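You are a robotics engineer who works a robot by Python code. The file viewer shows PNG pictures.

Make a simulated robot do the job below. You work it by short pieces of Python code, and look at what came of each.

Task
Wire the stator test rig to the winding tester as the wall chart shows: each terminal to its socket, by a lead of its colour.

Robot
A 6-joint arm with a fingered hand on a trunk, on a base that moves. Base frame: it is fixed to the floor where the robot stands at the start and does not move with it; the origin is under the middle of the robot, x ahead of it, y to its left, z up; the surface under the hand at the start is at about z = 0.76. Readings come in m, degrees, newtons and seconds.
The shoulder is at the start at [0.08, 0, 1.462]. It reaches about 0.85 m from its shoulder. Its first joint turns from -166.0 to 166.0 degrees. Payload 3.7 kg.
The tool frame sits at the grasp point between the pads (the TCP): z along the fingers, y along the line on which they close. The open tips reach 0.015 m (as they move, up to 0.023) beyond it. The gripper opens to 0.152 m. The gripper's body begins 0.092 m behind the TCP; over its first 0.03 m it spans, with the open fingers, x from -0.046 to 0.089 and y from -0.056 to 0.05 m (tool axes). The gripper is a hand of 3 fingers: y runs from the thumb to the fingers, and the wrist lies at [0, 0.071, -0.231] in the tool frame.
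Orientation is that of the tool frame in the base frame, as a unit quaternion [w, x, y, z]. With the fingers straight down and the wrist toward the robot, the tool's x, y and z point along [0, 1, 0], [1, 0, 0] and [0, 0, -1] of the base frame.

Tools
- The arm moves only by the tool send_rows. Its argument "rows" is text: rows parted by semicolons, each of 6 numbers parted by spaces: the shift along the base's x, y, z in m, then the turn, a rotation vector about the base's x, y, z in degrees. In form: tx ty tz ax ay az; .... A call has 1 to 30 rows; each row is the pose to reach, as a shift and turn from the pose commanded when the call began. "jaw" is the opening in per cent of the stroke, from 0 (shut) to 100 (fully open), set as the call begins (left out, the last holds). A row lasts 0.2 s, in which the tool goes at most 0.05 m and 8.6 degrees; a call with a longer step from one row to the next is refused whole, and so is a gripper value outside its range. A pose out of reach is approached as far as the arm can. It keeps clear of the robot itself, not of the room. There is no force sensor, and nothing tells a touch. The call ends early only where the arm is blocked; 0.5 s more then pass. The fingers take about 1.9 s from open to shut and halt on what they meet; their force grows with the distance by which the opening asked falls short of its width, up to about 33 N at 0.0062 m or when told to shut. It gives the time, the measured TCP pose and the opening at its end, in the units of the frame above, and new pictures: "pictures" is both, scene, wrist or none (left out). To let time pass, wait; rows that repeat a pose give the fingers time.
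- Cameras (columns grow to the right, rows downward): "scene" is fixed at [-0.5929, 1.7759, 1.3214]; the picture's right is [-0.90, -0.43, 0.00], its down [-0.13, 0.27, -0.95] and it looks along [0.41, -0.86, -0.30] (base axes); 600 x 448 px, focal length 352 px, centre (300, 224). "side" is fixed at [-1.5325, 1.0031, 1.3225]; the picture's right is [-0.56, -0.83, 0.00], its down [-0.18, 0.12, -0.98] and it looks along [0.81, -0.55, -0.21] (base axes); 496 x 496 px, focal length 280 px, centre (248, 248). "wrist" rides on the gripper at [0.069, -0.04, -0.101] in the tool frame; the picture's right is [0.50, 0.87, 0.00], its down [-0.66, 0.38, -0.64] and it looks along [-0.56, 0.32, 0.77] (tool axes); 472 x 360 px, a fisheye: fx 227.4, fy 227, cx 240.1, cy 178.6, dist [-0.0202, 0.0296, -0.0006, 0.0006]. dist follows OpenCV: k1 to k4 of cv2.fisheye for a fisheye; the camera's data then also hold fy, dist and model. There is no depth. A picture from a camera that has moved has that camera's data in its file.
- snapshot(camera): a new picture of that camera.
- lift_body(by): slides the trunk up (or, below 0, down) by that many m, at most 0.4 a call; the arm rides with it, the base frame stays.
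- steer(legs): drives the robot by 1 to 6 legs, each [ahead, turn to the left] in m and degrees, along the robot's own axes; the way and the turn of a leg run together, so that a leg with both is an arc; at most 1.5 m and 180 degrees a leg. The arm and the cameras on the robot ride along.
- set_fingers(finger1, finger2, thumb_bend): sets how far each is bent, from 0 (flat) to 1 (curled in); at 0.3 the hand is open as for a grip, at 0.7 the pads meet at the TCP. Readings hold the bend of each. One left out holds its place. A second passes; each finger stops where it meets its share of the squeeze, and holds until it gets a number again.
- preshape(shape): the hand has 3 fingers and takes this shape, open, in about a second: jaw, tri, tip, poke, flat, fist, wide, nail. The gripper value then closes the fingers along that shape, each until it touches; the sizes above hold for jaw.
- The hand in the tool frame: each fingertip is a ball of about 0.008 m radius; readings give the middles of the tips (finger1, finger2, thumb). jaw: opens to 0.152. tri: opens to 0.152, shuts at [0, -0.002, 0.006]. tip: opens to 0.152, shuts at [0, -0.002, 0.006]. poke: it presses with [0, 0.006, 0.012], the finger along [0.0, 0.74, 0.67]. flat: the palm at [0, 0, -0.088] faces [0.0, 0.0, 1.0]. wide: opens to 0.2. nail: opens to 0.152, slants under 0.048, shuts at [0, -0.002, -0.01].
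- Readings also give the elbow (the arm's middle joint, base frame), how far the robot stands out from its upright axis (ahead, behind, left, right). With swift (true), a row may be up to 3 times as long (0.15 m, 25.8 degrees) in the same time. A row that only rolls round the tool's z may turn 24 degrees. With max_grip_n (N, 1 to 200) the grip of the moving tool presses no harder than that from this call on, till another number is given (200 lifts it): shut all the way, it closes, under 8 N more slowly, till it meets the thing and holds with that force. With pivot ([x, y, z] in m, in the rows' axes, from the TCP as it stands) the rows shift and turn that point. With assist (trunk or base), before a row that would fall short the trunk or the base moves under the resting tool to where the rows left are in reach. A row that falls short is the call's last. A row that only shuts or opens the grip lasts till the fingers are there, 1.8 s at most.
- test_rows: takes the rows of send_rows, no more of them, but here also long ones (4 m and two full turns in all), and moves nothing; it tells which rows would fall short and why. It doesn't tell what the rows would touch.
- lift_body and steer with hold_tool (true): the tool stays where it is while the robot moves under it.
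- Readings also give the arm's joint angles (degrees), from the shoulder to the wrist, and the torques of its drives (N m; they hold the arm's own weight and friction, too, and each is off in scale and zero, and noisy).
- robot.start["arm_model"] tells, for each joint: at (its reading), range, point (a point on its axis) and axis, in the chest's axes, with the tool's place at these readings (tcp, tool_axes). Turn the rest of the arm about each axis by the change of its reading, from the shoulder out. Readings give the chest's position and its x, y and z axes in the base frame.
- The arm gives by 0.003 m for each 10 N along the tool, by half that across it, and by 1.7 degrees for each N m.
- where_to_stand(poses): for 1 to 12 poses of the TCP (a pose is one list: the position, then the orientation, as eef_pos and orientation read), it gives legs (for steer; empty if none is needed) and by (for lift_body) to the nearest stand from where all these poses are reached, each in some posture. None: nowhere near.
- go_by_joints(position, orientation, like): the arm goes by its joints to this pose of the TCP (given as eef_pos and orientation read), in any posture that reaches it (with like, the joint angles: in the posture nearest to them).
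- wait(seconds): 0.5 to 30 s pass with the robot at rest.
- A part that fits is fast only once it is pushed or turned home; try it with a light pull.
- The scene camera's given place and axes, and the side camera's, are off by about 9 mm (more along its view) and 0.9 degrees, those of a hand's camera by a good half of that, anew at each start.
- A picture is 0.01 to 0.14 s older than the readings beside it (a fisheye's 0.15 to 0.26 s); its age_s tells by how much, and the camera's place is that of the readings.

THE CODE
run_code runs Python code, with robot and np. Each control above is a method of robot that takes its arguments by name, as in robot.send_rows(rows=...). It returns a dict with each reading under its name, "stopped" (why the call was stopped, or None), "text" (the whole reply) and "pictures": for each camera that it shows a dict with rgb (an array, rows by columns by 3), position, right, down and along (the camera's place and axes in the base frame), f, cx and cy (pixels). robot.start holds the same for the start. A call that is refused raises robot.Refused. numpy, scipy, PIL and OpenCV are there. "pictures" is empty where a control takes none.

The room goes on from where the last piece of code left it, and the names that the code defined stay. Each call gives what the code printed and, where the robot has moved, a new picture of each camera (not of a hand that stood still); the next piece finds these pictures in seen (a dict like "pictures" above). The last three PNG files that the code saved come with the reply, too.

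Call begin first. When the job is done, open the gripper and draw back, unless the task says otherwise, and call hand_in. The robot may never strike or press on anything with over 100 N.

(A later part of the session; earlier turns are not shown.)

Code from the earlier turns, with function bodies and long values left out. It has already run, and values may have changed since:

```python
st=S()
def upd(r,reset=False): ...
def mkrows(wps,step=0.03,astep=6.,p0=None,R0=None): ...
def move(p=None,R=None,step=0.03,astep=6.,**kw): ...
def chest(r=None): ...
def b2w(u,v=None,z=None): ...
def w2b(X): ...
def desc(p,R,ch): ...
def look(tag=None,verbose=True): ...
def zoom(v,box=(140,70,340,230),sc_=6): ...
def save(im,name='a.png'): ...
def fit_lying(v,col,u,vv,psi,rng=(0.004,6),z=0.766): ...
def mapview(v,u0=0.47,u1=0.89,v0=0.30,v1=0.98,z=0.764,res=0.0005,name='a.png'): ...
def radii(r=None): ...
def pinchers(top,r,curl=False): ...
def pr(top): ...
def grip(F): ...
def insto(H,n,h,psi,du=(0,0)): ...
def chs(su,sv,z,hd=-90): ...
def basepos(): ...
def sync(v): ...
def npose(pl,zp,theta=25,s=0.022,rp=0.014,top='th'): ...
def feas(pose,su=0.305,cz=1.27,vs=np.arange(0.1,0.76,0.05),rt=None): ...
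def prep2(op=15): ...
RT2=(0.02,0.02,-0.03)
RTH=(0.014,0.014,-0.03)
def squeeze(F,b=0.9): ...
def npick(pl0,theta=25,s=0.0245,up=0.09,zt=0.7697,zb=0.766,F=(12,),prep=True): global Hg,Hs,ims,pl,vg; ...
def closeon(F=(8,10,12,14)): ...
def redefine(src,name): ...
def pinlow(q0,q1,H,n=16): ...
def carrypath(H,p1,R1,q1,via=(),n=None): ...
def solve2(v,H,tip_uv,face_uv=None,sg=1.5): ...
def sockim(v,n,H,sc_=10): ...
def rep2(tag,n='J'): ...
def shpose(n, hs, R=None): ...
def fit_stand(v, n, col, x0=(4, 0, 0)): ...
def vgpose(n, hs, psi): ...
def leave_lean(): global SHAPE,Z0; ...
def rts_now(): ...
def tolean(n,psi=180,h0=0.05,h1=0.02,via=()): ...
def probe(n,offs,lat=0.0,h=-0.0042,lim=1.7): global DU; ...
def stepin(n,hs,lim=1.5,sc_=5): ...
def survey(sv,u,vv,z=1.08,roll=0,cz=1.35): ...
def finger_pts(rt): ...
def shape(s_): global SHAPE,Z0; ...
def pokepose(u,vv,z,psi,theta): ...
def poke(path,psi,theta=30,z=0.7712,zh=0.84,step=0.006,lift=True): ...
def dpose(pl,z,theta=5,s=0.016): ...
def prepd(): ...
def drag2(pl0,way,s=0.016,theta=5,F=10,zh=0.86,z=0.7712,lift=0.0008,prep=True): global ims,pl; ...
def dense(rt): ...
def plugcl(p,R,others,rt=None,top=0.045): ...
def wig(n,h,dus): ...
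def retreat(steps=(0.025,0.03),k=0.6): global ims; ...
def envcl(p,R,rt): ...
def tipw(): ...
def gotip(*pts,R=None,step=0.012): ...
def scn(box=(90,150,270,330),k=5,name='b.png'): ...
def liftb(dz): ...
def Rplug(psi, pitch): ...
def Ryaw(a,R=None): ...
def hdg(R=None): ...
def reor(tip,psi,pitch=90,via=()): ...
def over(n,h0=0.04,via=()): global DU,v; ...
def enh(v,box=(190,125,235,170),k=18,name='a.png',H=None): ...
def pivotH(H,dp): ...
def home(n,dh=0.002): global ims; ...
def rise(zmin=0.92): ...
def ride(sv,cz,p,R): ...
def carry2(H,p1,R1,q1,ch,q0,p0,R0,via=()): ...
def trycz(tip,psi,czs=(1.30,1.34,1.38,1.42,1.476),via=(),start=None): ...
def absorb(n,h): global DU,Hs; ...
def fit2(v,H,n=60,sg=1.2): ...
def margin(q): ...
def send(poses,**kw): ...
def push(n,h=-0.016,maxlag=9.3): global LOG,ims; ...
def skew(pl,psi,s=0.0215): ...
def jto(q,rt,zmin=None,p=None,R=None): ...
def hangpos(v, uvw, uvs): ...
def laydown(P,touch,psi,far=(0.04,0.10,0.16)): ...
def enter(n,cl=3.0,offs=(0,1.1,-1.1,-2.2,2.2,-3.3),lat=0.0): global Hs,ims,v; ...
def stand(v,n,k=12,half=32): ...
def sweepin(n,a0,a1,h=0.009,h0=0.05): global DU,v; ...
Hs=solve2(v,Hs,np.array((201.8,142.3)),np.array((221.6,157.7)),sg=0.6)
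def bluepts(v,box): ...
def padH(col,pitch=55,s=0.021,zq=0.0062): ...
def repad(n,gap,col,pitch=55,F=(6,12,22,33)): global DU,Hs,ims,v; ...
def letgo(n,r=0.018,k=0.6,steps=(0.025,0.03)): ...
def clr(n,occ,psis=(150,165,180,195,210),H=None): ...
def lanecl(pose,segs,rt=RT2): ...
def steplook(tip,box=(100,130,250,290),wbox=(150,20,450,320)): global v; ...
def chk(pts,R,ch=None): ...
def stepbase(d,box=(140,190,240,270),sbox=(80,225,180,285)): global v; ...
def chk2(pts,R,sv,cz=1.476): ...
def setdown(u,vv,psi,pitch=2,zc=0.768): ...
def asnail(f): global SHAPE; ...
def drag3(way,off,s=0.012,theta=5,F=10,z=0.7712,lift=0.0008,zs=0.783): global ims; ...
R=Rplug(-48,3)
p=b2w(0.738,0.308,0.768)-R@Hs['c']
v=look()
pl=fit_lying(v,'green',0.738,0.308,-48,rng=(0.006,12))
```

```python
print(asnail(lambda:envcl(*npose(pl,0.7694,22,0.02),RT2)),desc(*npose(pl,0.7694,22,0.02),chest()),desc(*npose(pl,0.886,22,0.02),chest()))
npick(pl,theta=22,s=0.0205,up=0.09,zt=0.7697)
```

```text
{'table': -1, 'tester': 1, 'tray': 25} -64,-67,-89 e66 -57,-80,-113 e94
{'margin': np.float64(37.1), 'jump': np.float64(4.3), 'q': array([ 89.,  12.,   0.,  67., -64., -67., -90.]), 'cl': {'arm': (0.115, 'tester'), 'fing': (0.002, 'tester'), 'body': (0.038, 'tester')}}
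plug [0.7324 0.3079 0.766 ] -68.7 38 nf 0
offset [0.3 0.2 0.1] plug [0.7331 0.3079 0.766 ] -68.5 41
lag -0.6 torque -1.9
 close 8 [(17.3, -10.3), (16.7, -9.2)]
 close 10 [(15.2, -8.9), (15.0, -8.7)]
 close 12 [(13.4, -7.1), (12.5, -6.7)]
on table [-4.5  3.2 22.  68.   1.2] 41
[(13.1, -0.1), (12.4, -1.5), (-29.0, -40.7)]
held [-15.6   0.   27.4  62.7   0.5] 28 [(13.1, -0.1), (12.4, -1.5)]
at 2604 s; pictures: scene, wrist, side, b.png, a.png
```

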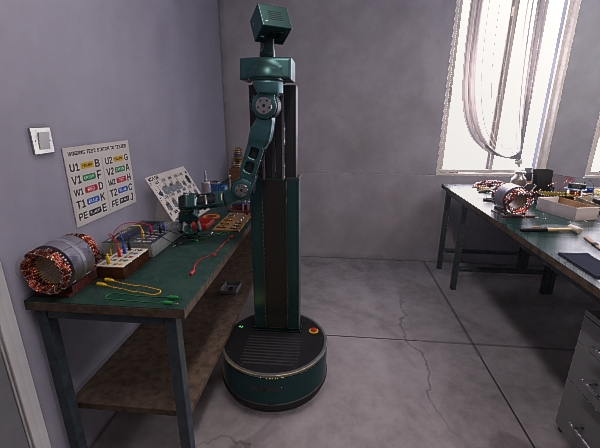

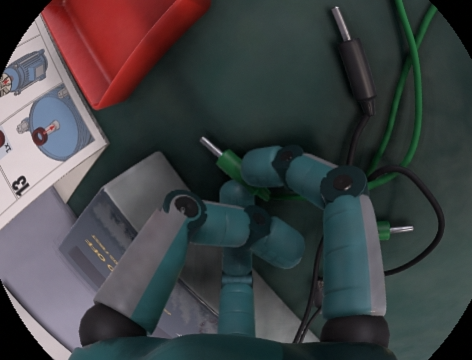

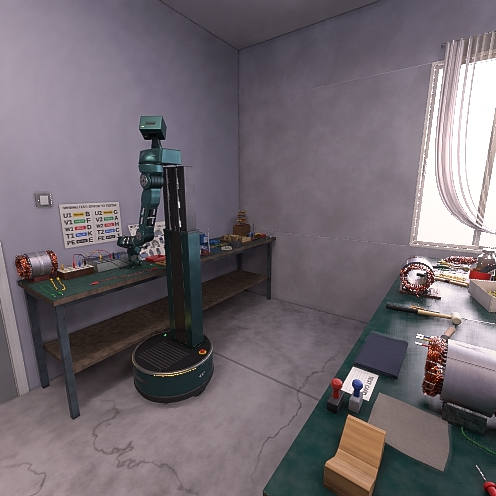

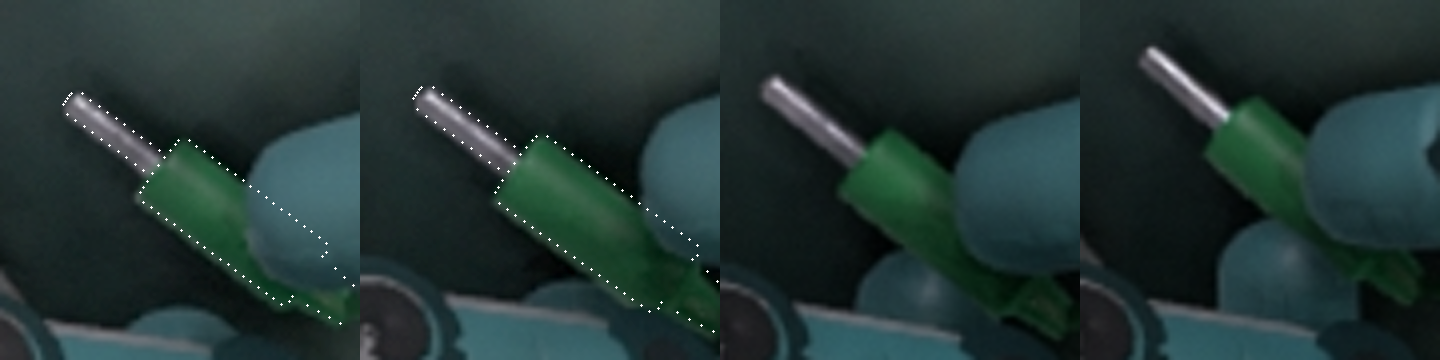

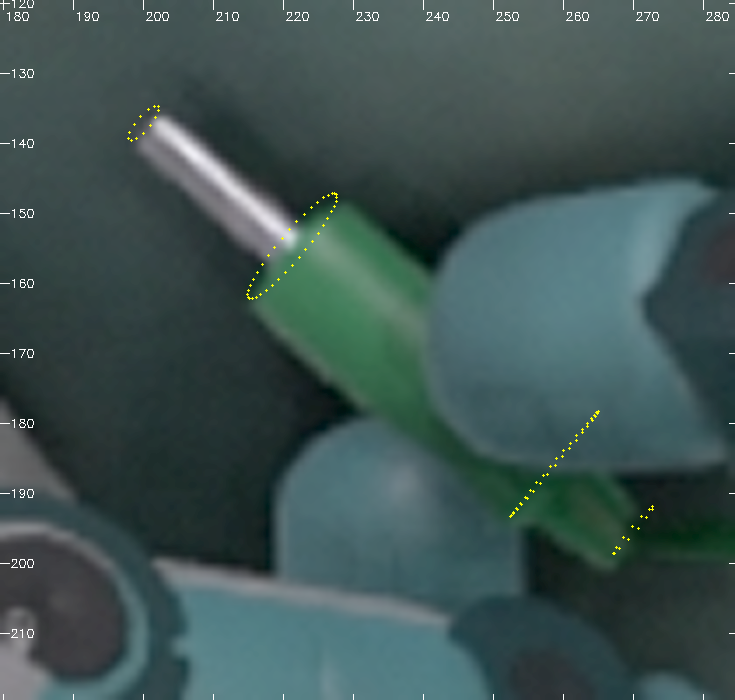

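```python
move(st.p+b2w(-0.012,0,0.045)-b2w(0,0,0),step=0.008); print(tipw().round(3),hdg())
gotip((0.70,0.30,0.88),R=Rplug(-72,0),step=0.008); liftb(0.117); v=look(); scn((140,170,240,270),10); save(zoom(v,(172,30,472,330),3),'a.png')
```

```text
[0.729 0.286 0.808] (np.float64(-68.9826819863194), np.float64(5.346743997903161))
[0.7  0.3  0.88] [  83.    4.    0.  102.  -65.  -86. -108.] [(13.1, -0.1), (12.4, -1.5)]
chest 1.476 [0.7   0.301 0.997] [(13.1, -0.1), (12.4, -1.5)]
loc n=3 med px 0.04 true-cmd mm [ 0.  -0.2  0.1] deg [-0.02  0.    0.  ] true-read [ 0.  -0.2 -0.3]
at 2611 s; pictures: scene, wrist, side, b.png, a.png
```

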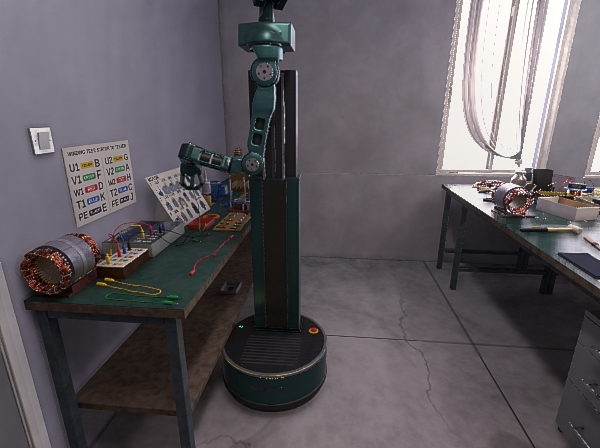

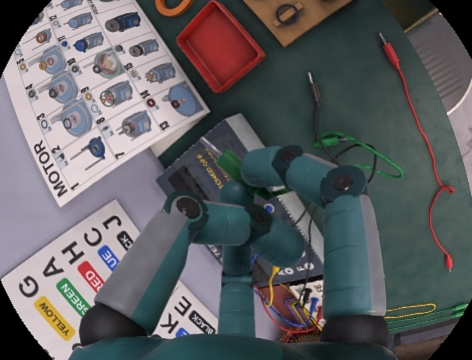

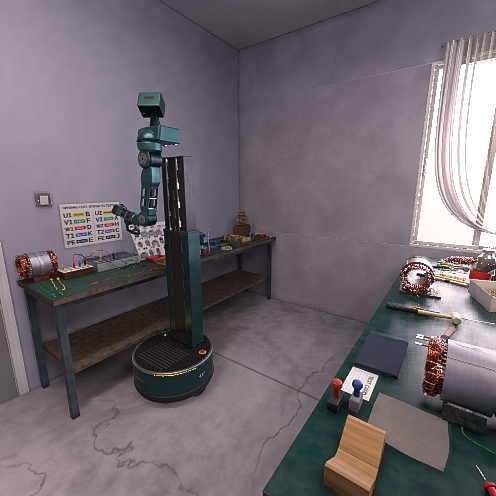

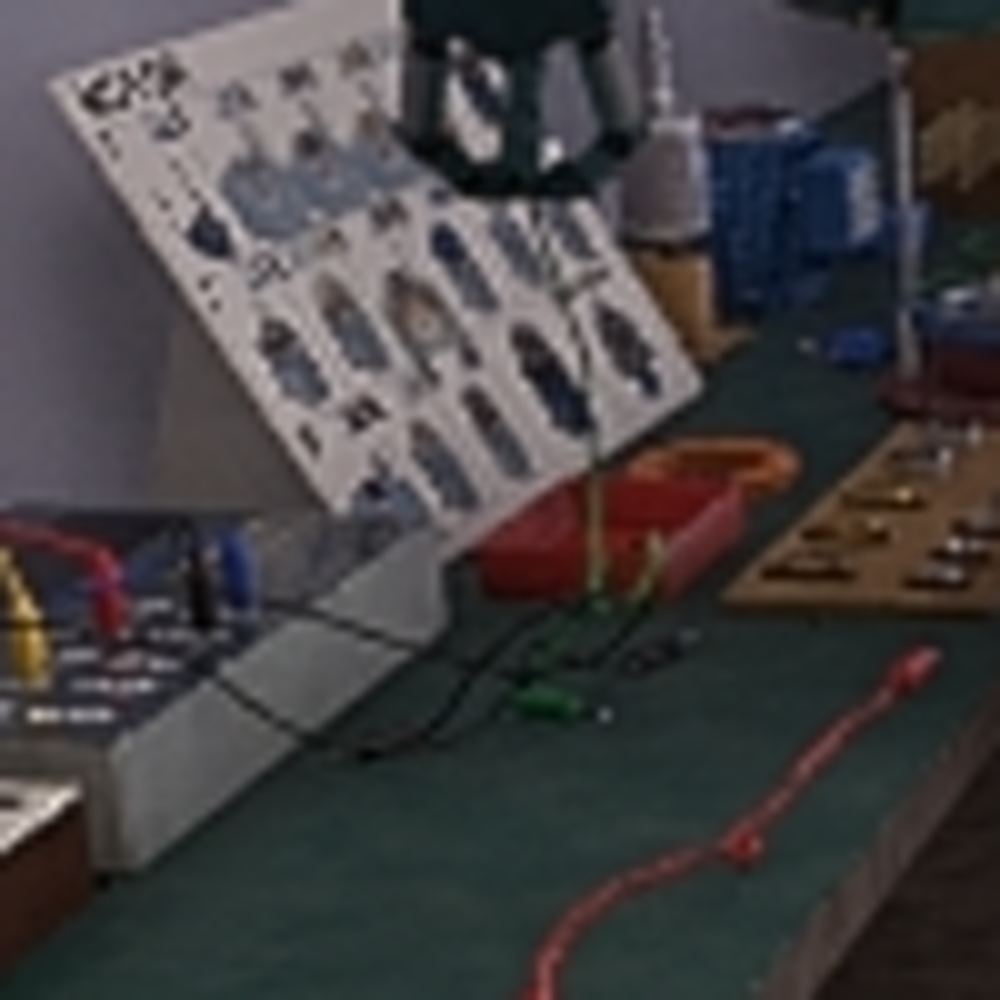

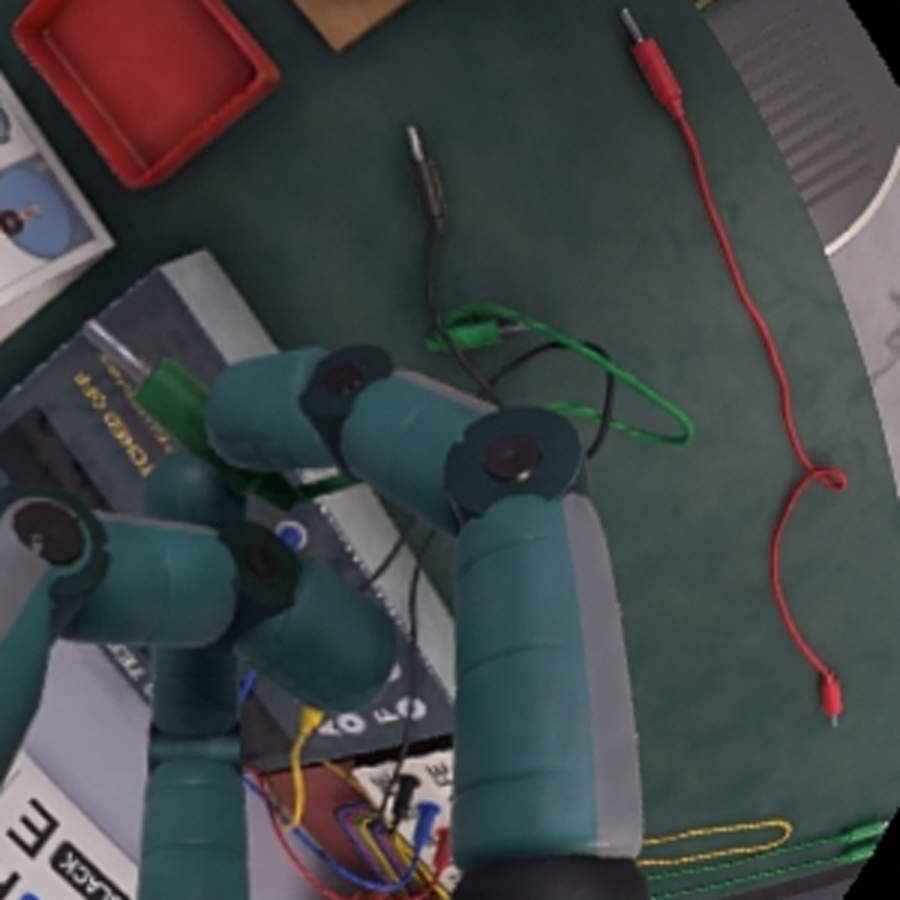

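```python
R_=Rplug(-75,-10); print(chk([(0.67,0.32,1.10),(0.67,0.33,1.28)],R_))
gotip((0.67,0.32,1.10),R=R_,step=0.007); v=look(); scn((140,170,240,270),10); save(zoom(v,(172,30,472,330),3),'a.png')
```

```text
(12, 2, array([  71.,   27.,    0.,  133.,  -89., -103., -159.]))
[0.67 0.32 1.1 ] [  73.    4.    0.  117.  -80.  -98. -119.] [(13.1, -0.1), (12.4, -1.5)]
loc n=5 med px 0.06 true-cmd mm [ 0.6 -0.5  0. ] deg [ 0.18 -0.06 -0.24] true-read [ 0.4  0.  -0.8]
at 2615 s; pictures: scene, wrist, side, b.png, a.png
```

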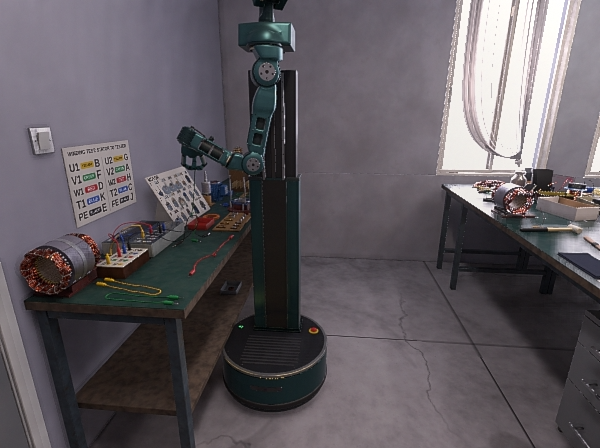

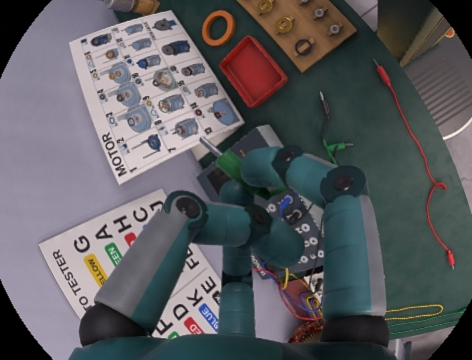

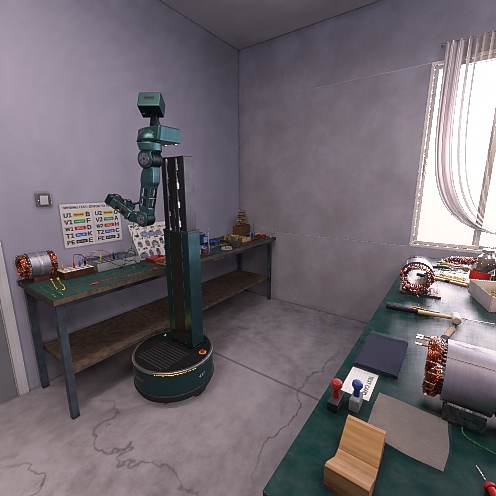

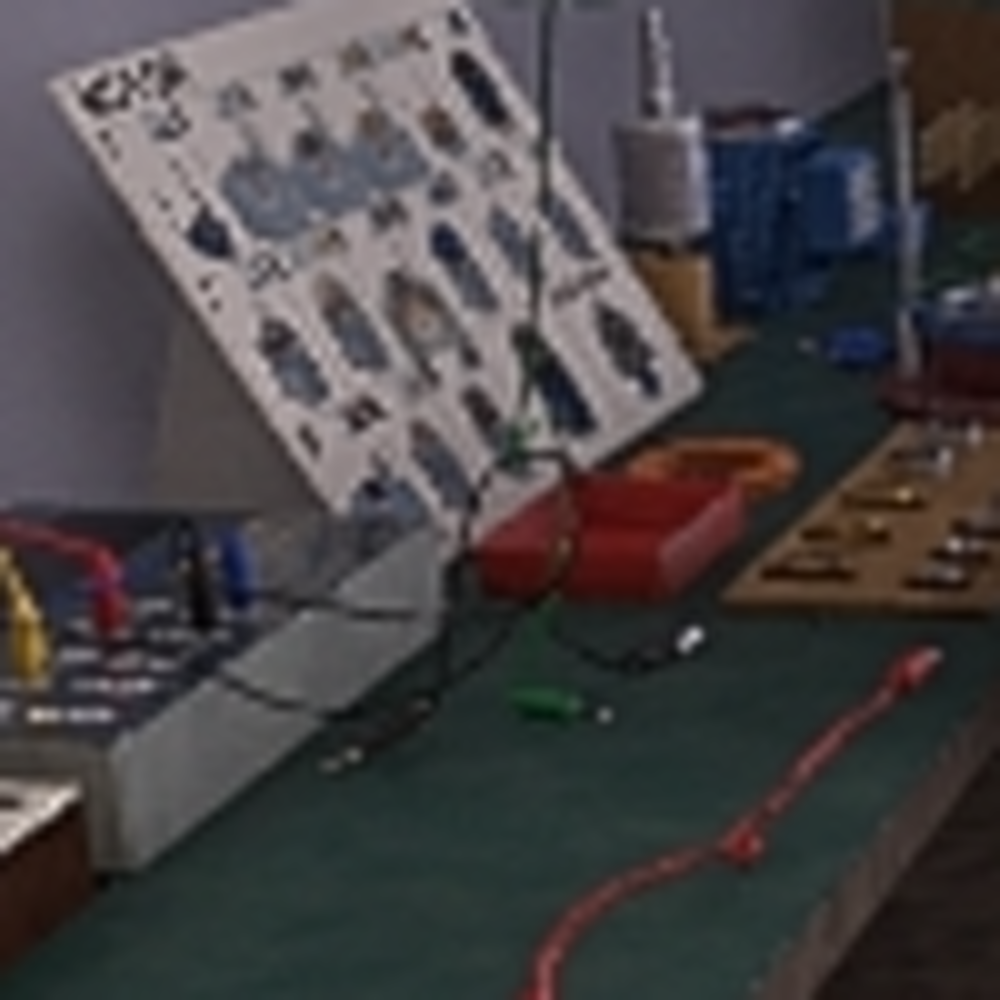

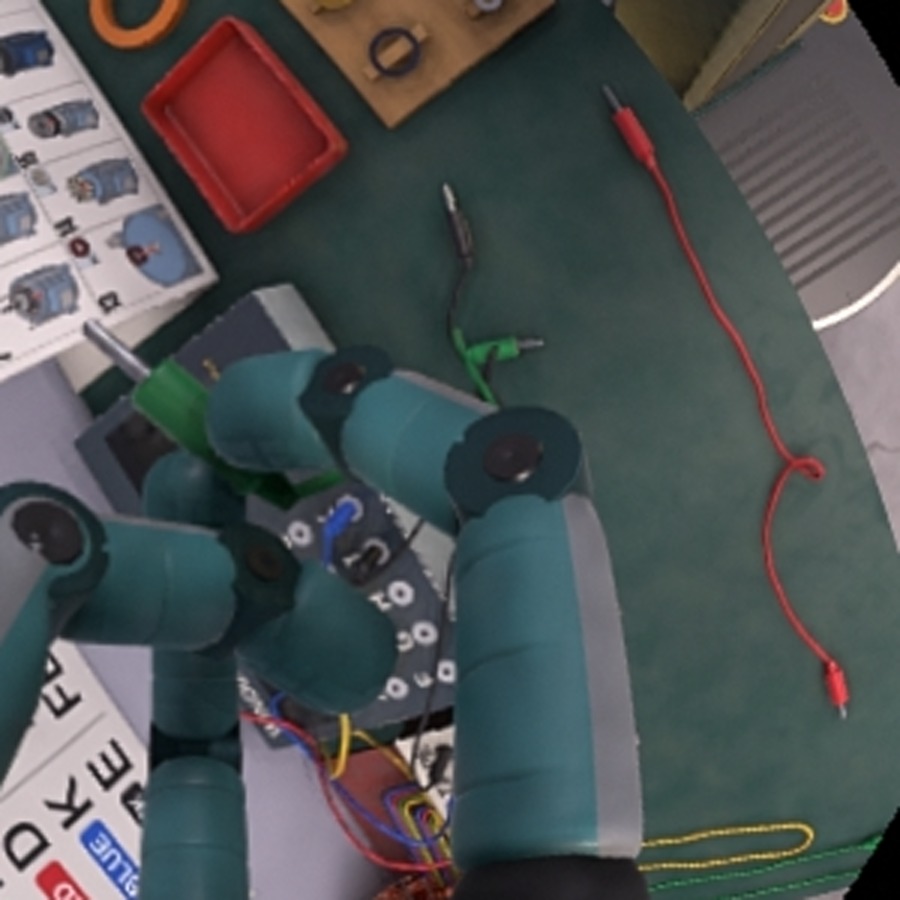

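```python
gotip((0.66,0.32,1.18),step=0.006); v=look(); scn((140,160,240,270),10); save(zoom(v,(172,30,472,330),3),'a.png')
```

```text
[0.66 0.32 1.18] [  72.   11.    0.  129.  -83. -101. -138.] [(13.1, -0.1), (12.4, -1.5)]
loc n=5 med px 0.05 true-cmd mm [-0.8 -1.7  1.3] deg [ 0.22 -0.11 -0.23] true-read [ 0.8  0.1 -0.1]
at 2619 s; pictures: scene, wrist, side, b.png, a.png
```

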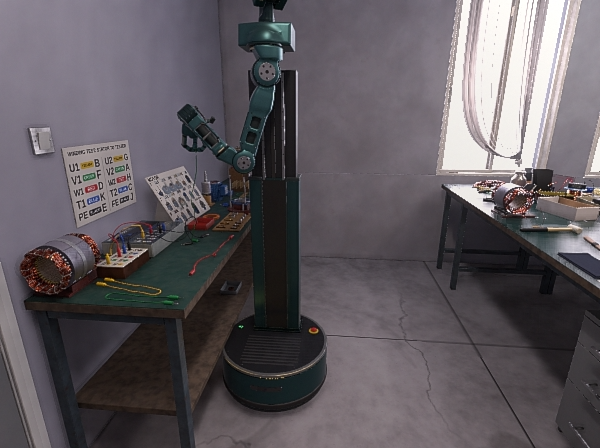

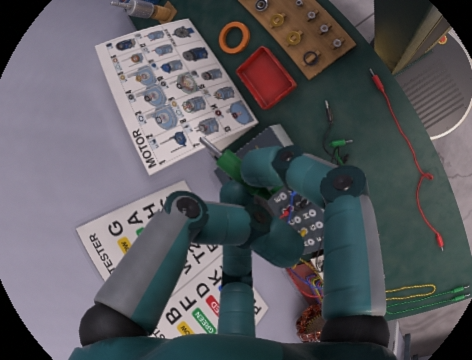

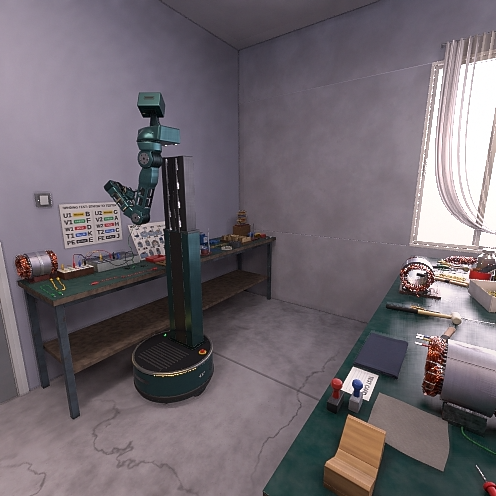

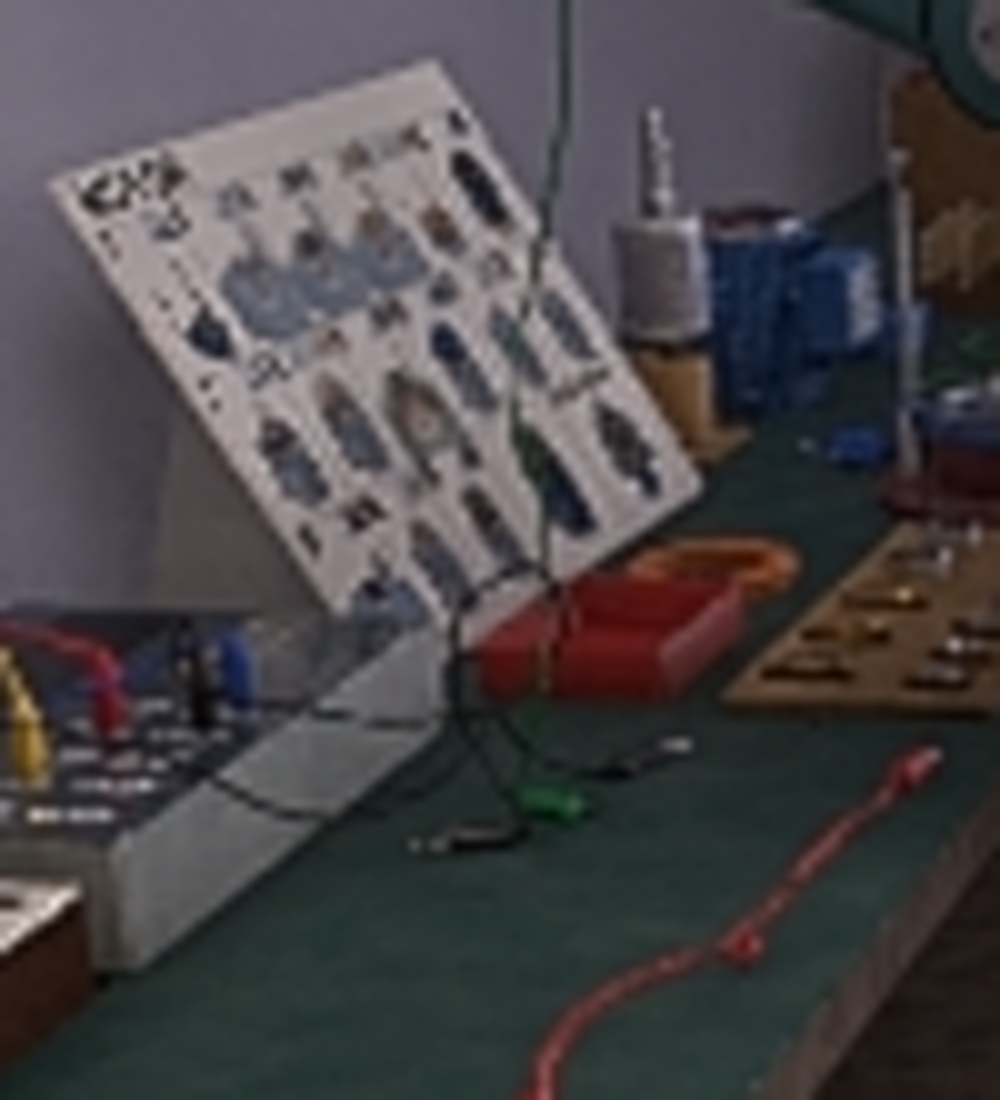

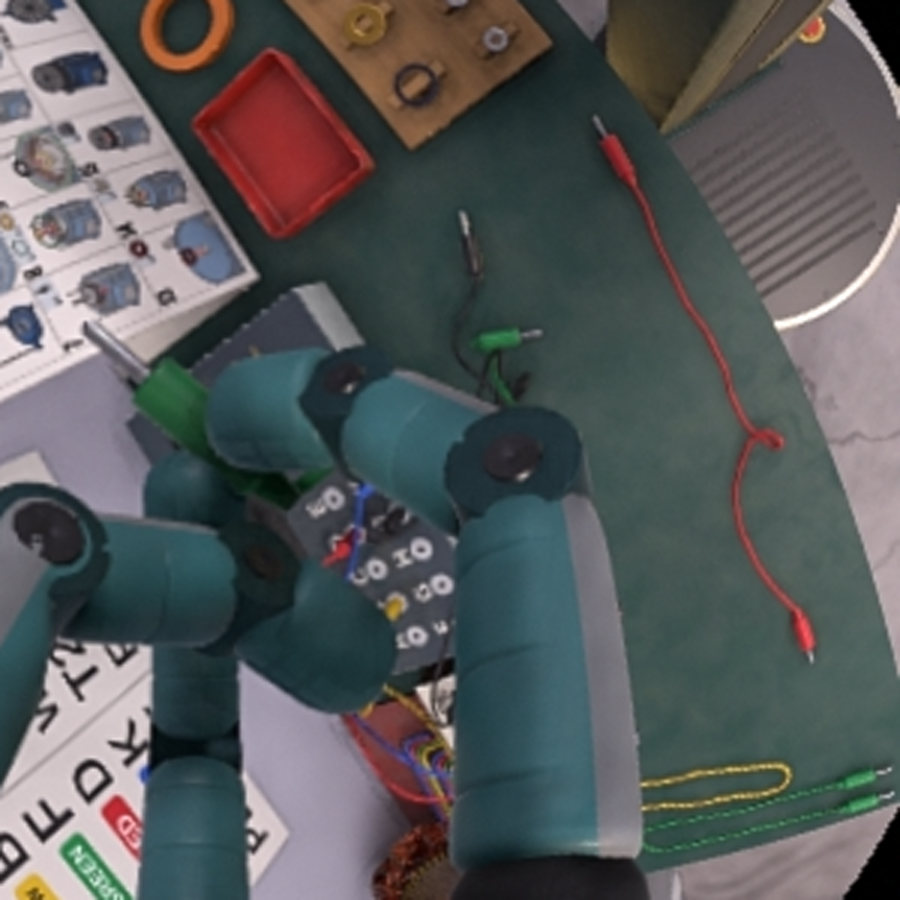

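```python
R_=Rplug(-78,-14); print(chk([(0.665,0.32,1.25),(0.67,0.32,1.31)],R_))
gotip((0.665,0.32,1.25),R=R_,step=0.005); v=look(); scn((140,160,240,270),10,'a.png')
gotip((0.67,0.32,1.31),step=0.005); st.r=robot.wait(seconds=1); v=look(); scn((140,160,240,270),10)
```

```text
(11, 2, array([  71.,   30.,    0.,  132.,  -93., -100., -161.]))
[0.665 0.32  1.25 ] [  71.   20.    0.  130.  -91. -101. -149.] [(13.1, -0.1), (12.4, -1.5)]
loc n=1  true-cmd mm [-0.1 -1.  -0.4] deg [ 0.11 -0.08 -0.24] true-read [0. 0. 0.]
[0.67 0.32 1.31] [  71.   30.    0.  132.  -93. -100. -161.] [(13.1, -0.1), (12.4, -1.5)]
loc n=0  true-cmd mm [0.3 0.1 0.9] deg [ 0.11 -0.08 -0.24] true-read [0. 0. 0.]
at 2629 s; pictures: scene, wrist, side, a.png, b.png
```

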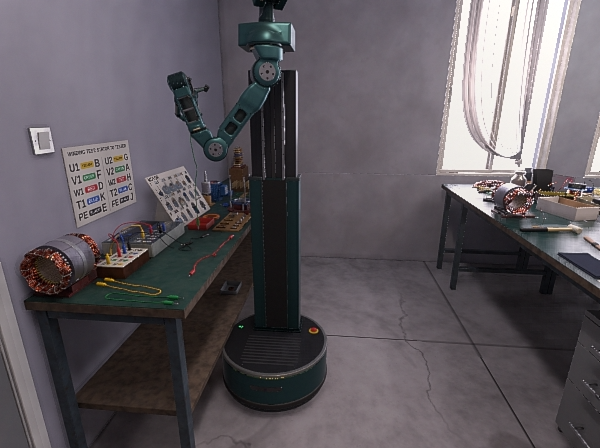

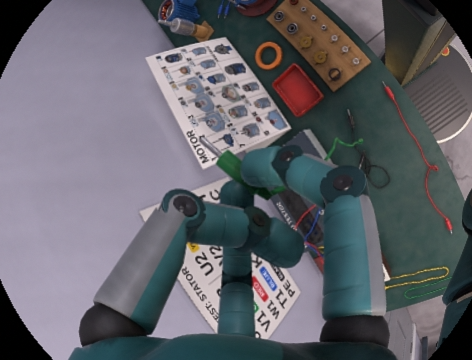

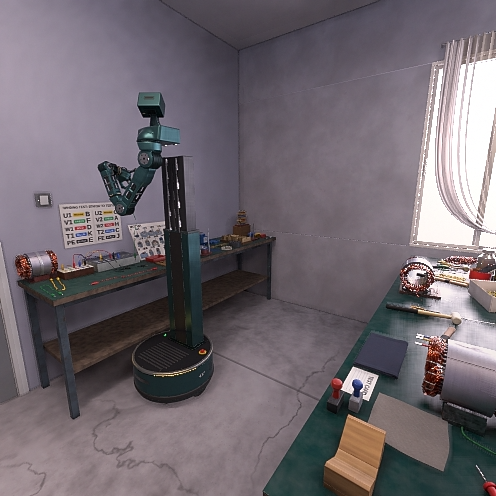

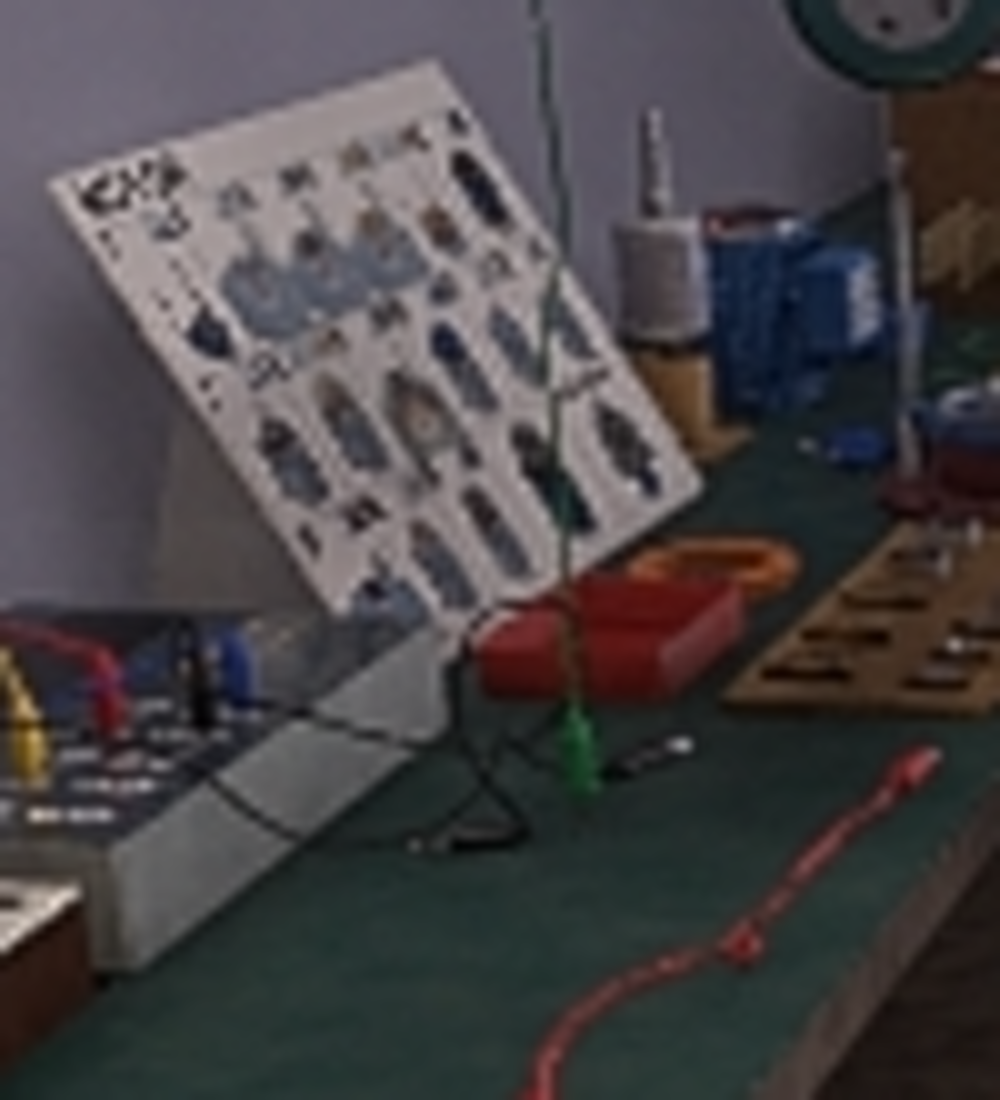

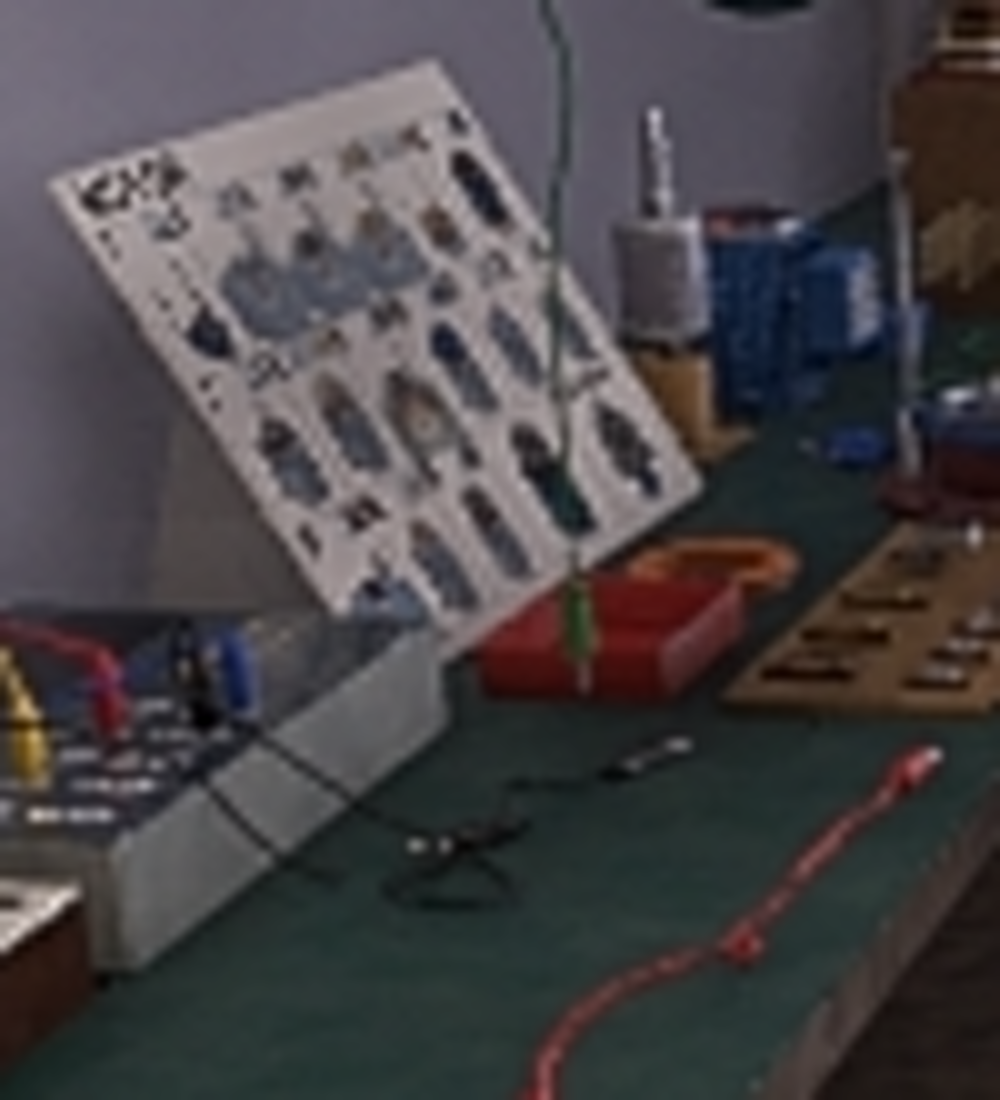

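```python
d=0.70-basepos()['sv']
r=robot.steer(legs=[[float(d),0]]); upd(r,True); print(r['stopped'],basepos(),tipw().round(3))
st.r=robot.wait(seconds=2); v=look(); 
if v['nf']>=5: sync(v)
scn((120,200,220,300),10); save(zoom(v,(290,100,410,220),8),'a.png'); print(radii())
for sv in (0.62,0.66,0.70):
  for cz in (1.26,1.30,1.34,1.38): print(sv,cz,desc(*insto(Hs,'V1',-0.01,180),chs(0.315,sv,cz,90)))
```

```text
None {'u': np.float64(0.314), 'v': np.float64(0.624), 'hd': 90.2, 'su': np.float64(0.314), 'sv': np.float64(0.703), 'z': np.float64(1.476)} [0.668 0.571 1.31 ]
loc n=5 med px 0.05 true-cmd mm [ 0.4 -2.7 -0. ] deg [ 0.27 -0.06 -0.12] true-read [ 0.1 -0.1 -0.2]
[(13.1, -0.1), (12.4, -1.5), (-29.0, -40.9)]
0.62 1.26 -8,-90,18 e98
0.62 1.3 -8,-82,19 e91
0.62 1.34 -8,-74,21 e82
0.62 1.38 -9,-65,22 e72
0.66 1.26 -6,-91,13 e100
0.66 1.3 -6,-82,14 e93
0.66 1.34 -6,-74,15 e85
0.66 1.38 -6,-65,16 e75
0.7 1.26 -3,-91,7 e102
0.7 1.3 -3,-82,7 e95
0.7 1.34 -3,-74,8 e87
0.7 1.38 -4,-65,9 e77
at 2635 s; pictures: scene, wrist, side, b.png, a.png
```

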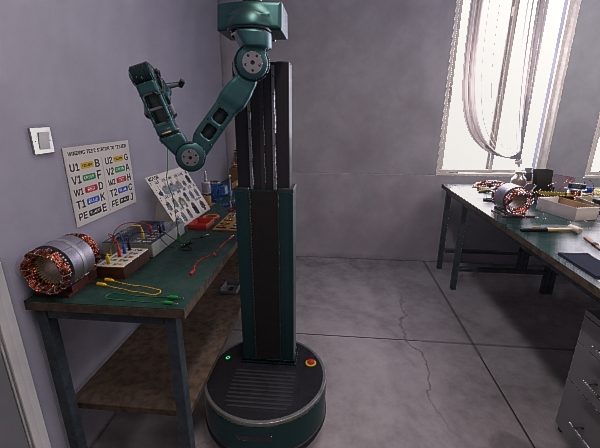

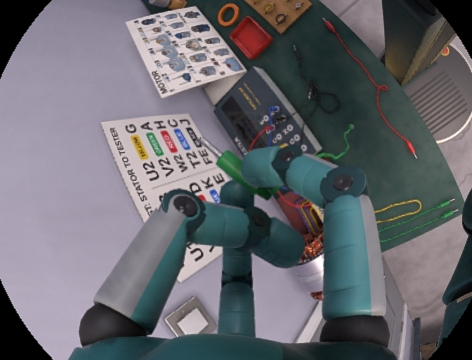

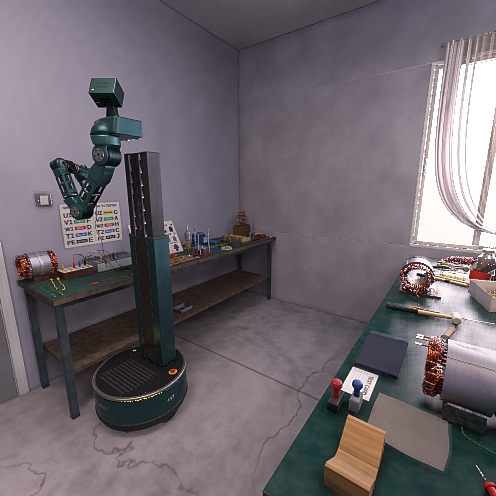

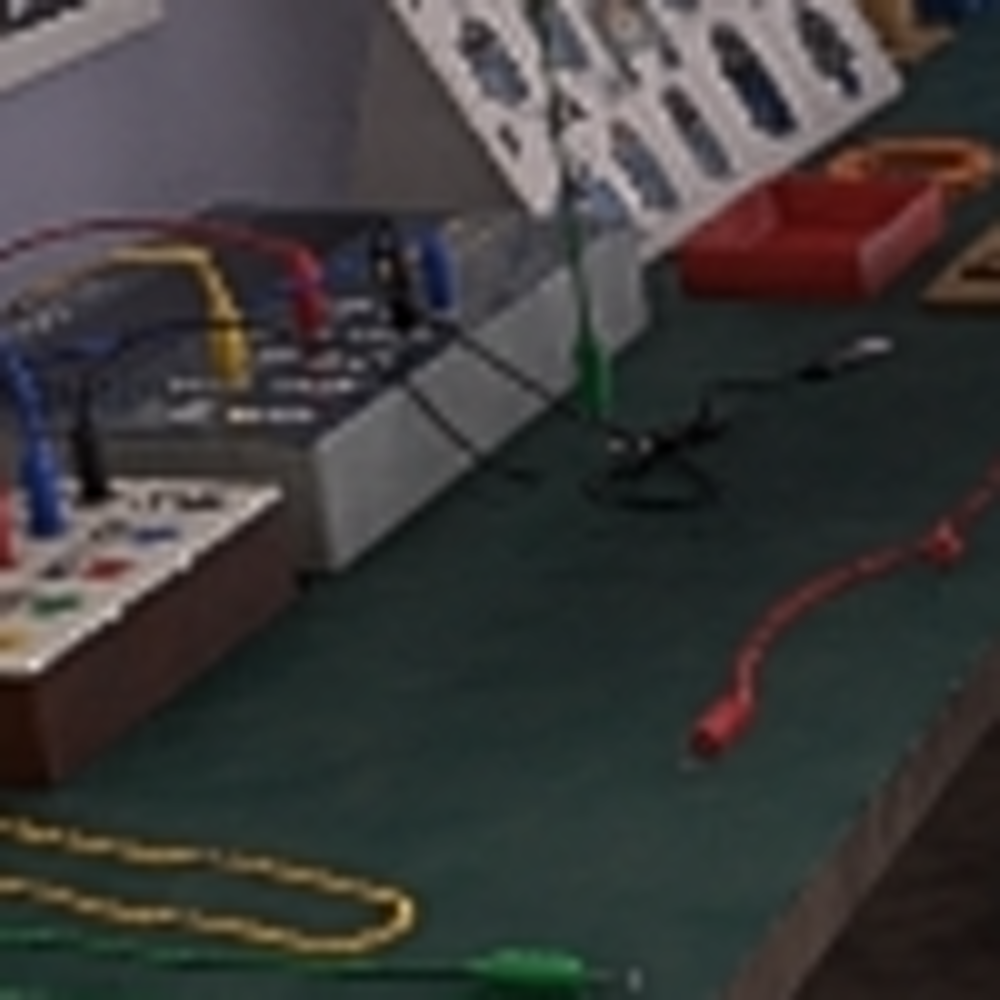

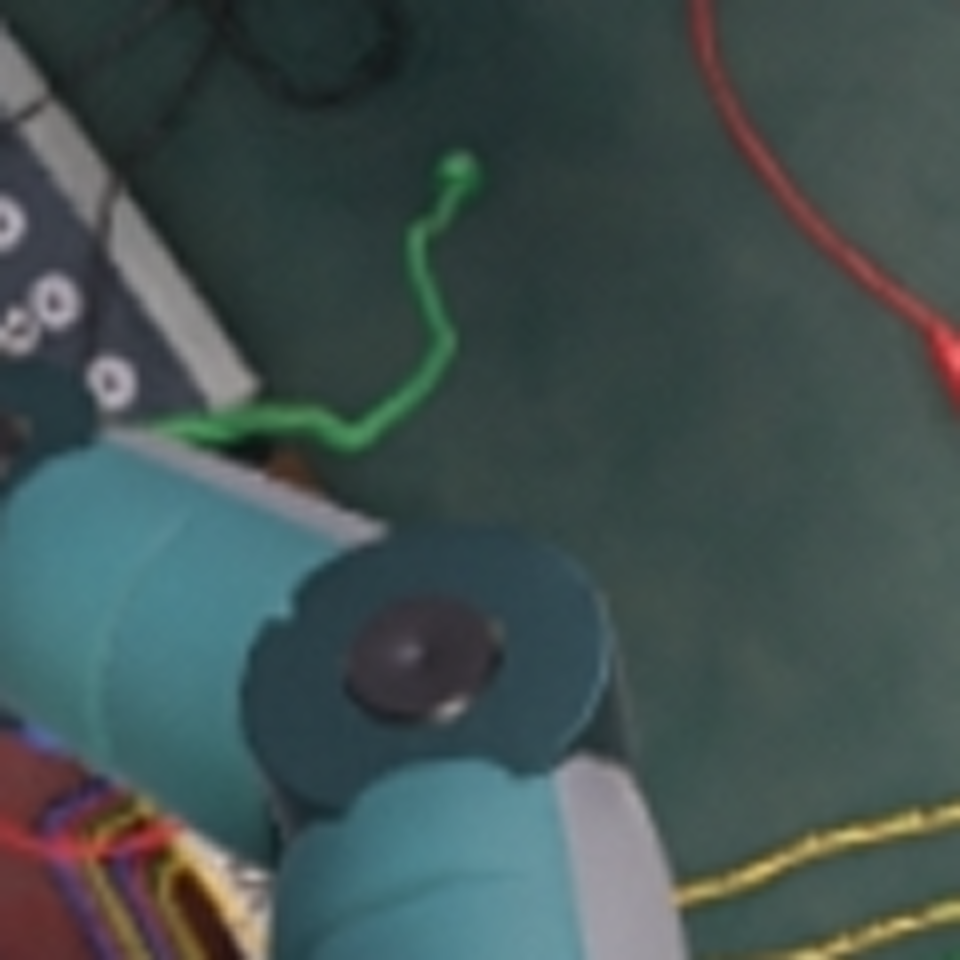

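```python
R_=Rplug(-62,-18); print(chk([(0.70,0.56,1.30),(0.70,0.56,1.25),(0.67,0.72,1.15),(0.68,0.76,1.08)],R_))
gotip((0.70,0.565,1.30),R=R_,step=0.004); st.r=robot.wait(seconds=4); v=look()
if v['nf']>=5: sync(v)
scn((150,210,210,270),14); save(zoom(v,(290,100,410,220),8),'a.png')
```

```text
(5, 6, array([  42.,   12.,    0.,   94.,  -91., -110., -105.]))
[0.7   0.565 1.3  ] [  73.   22.    0.  139.  -78.  -91. -161.] [(13.1, -0.1), (12.4, -1.5)]
loc n=5 med px 0.05 true-cmd mm [-0.8 -0.2  0.2] deg [-0.03 -0.04 -0.08] true-read [ 0.2  0.1 -0.4]
at 2644 s; pictures: scene, wrist, side, b.png, a.png
```

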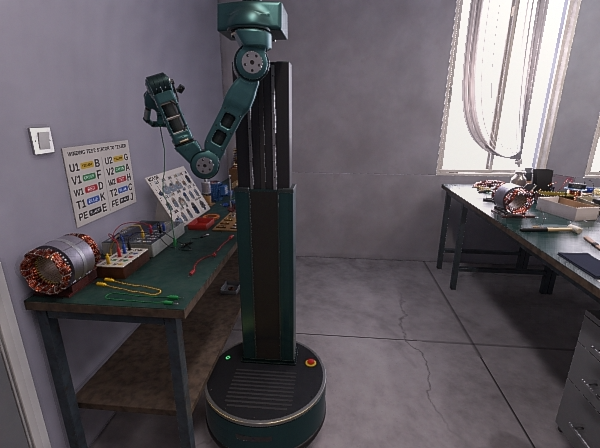

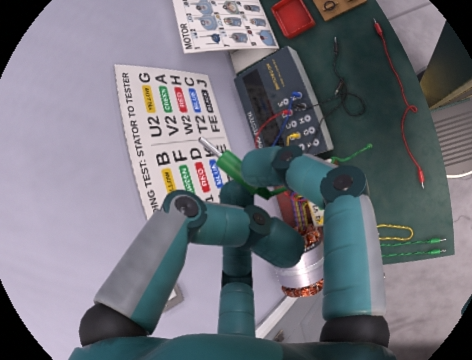

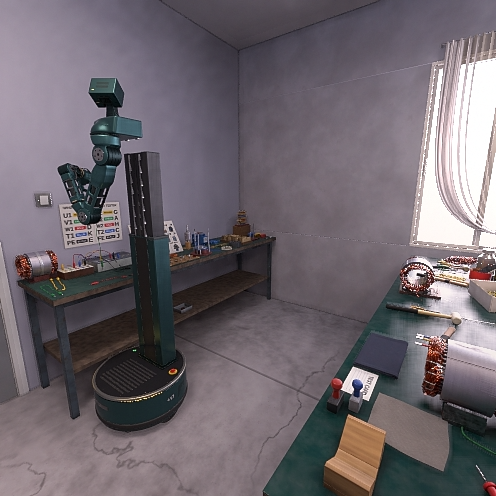

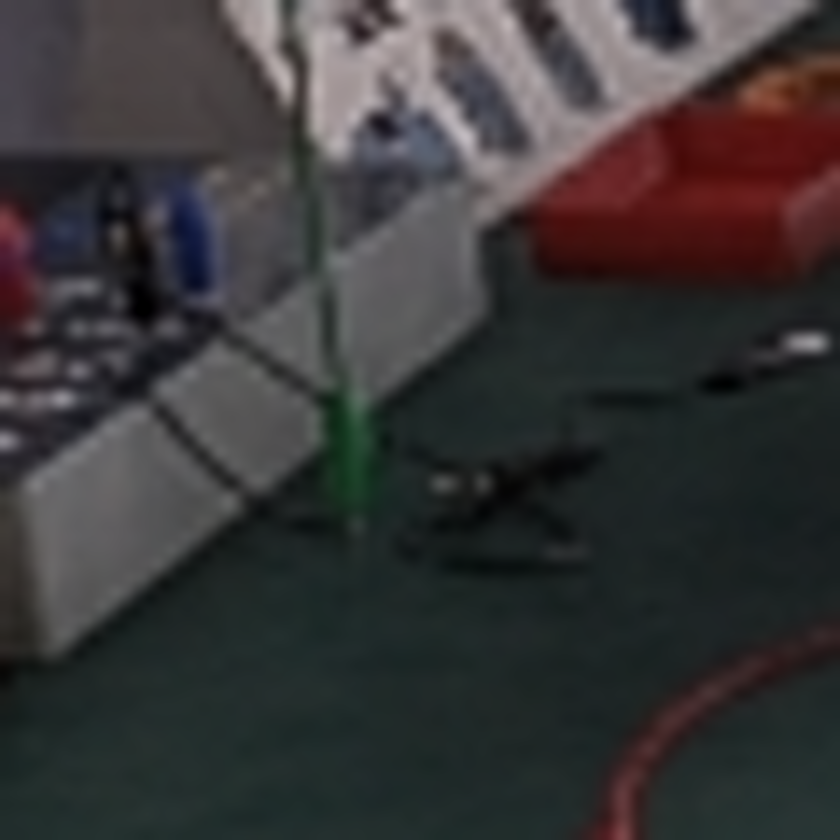

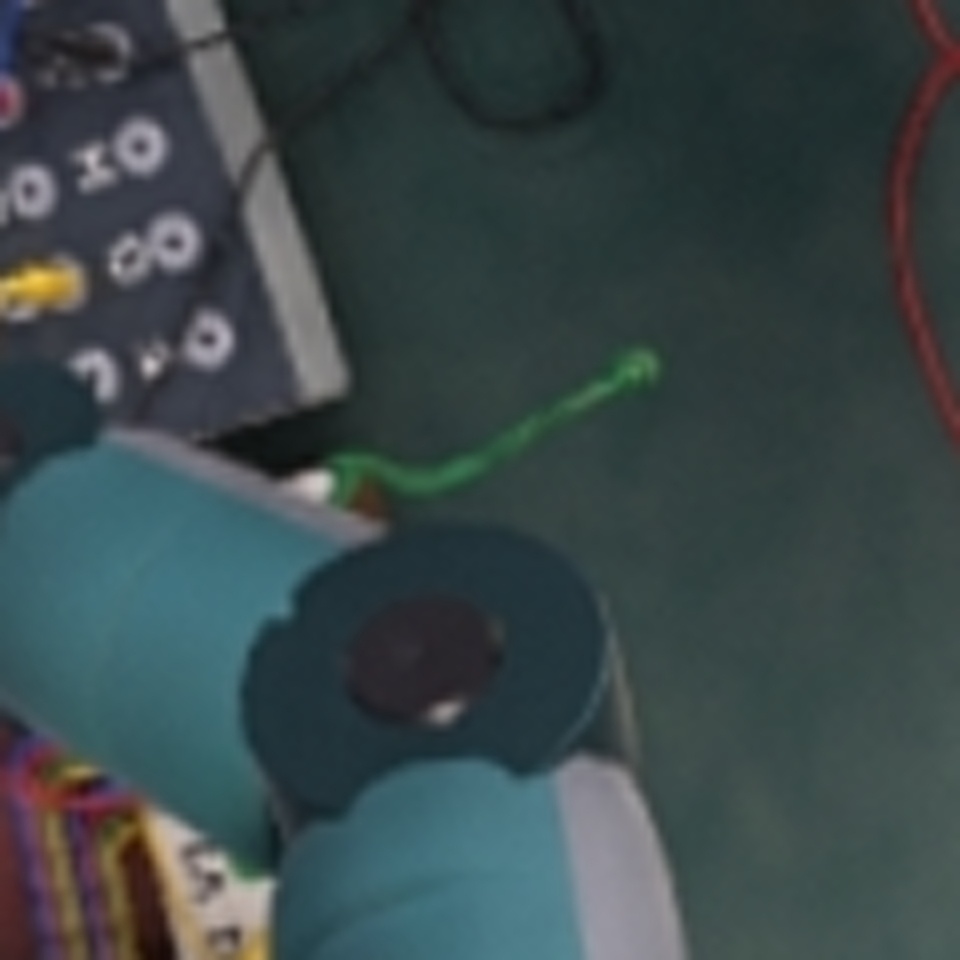

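```python
P=hangpos(v,(369.6,145.5),(174.8,246.0))
laydown(P,(0.675,0.615),-80); v=look(); scn((110,200,220,310),9); save(zoom(v,(172,30,472,330),3),'a.png')
```

```text
face [0.667 0.614 0.822] hang 0.496
[0.707 0.566 1.291] [  73.   21.    0.  137.  -77.  -90. -158.] [(13.1, -0.1), (12.4, -1.5)]
[0.679 0.724 1.156] [  46.   12.    0.  112.  -95. -106. -123.] [(13.1, -0.1), (12.4, -1.5)]
loc n=8 med px 0.04 true-cmd mm [-0.2  0.9  0.4] deg [-0.07  0.03  0.05] true-read [0.2 0.8 0.2]
at 2654 s; pictures: scene, wrist, side, b.png, a.png
```

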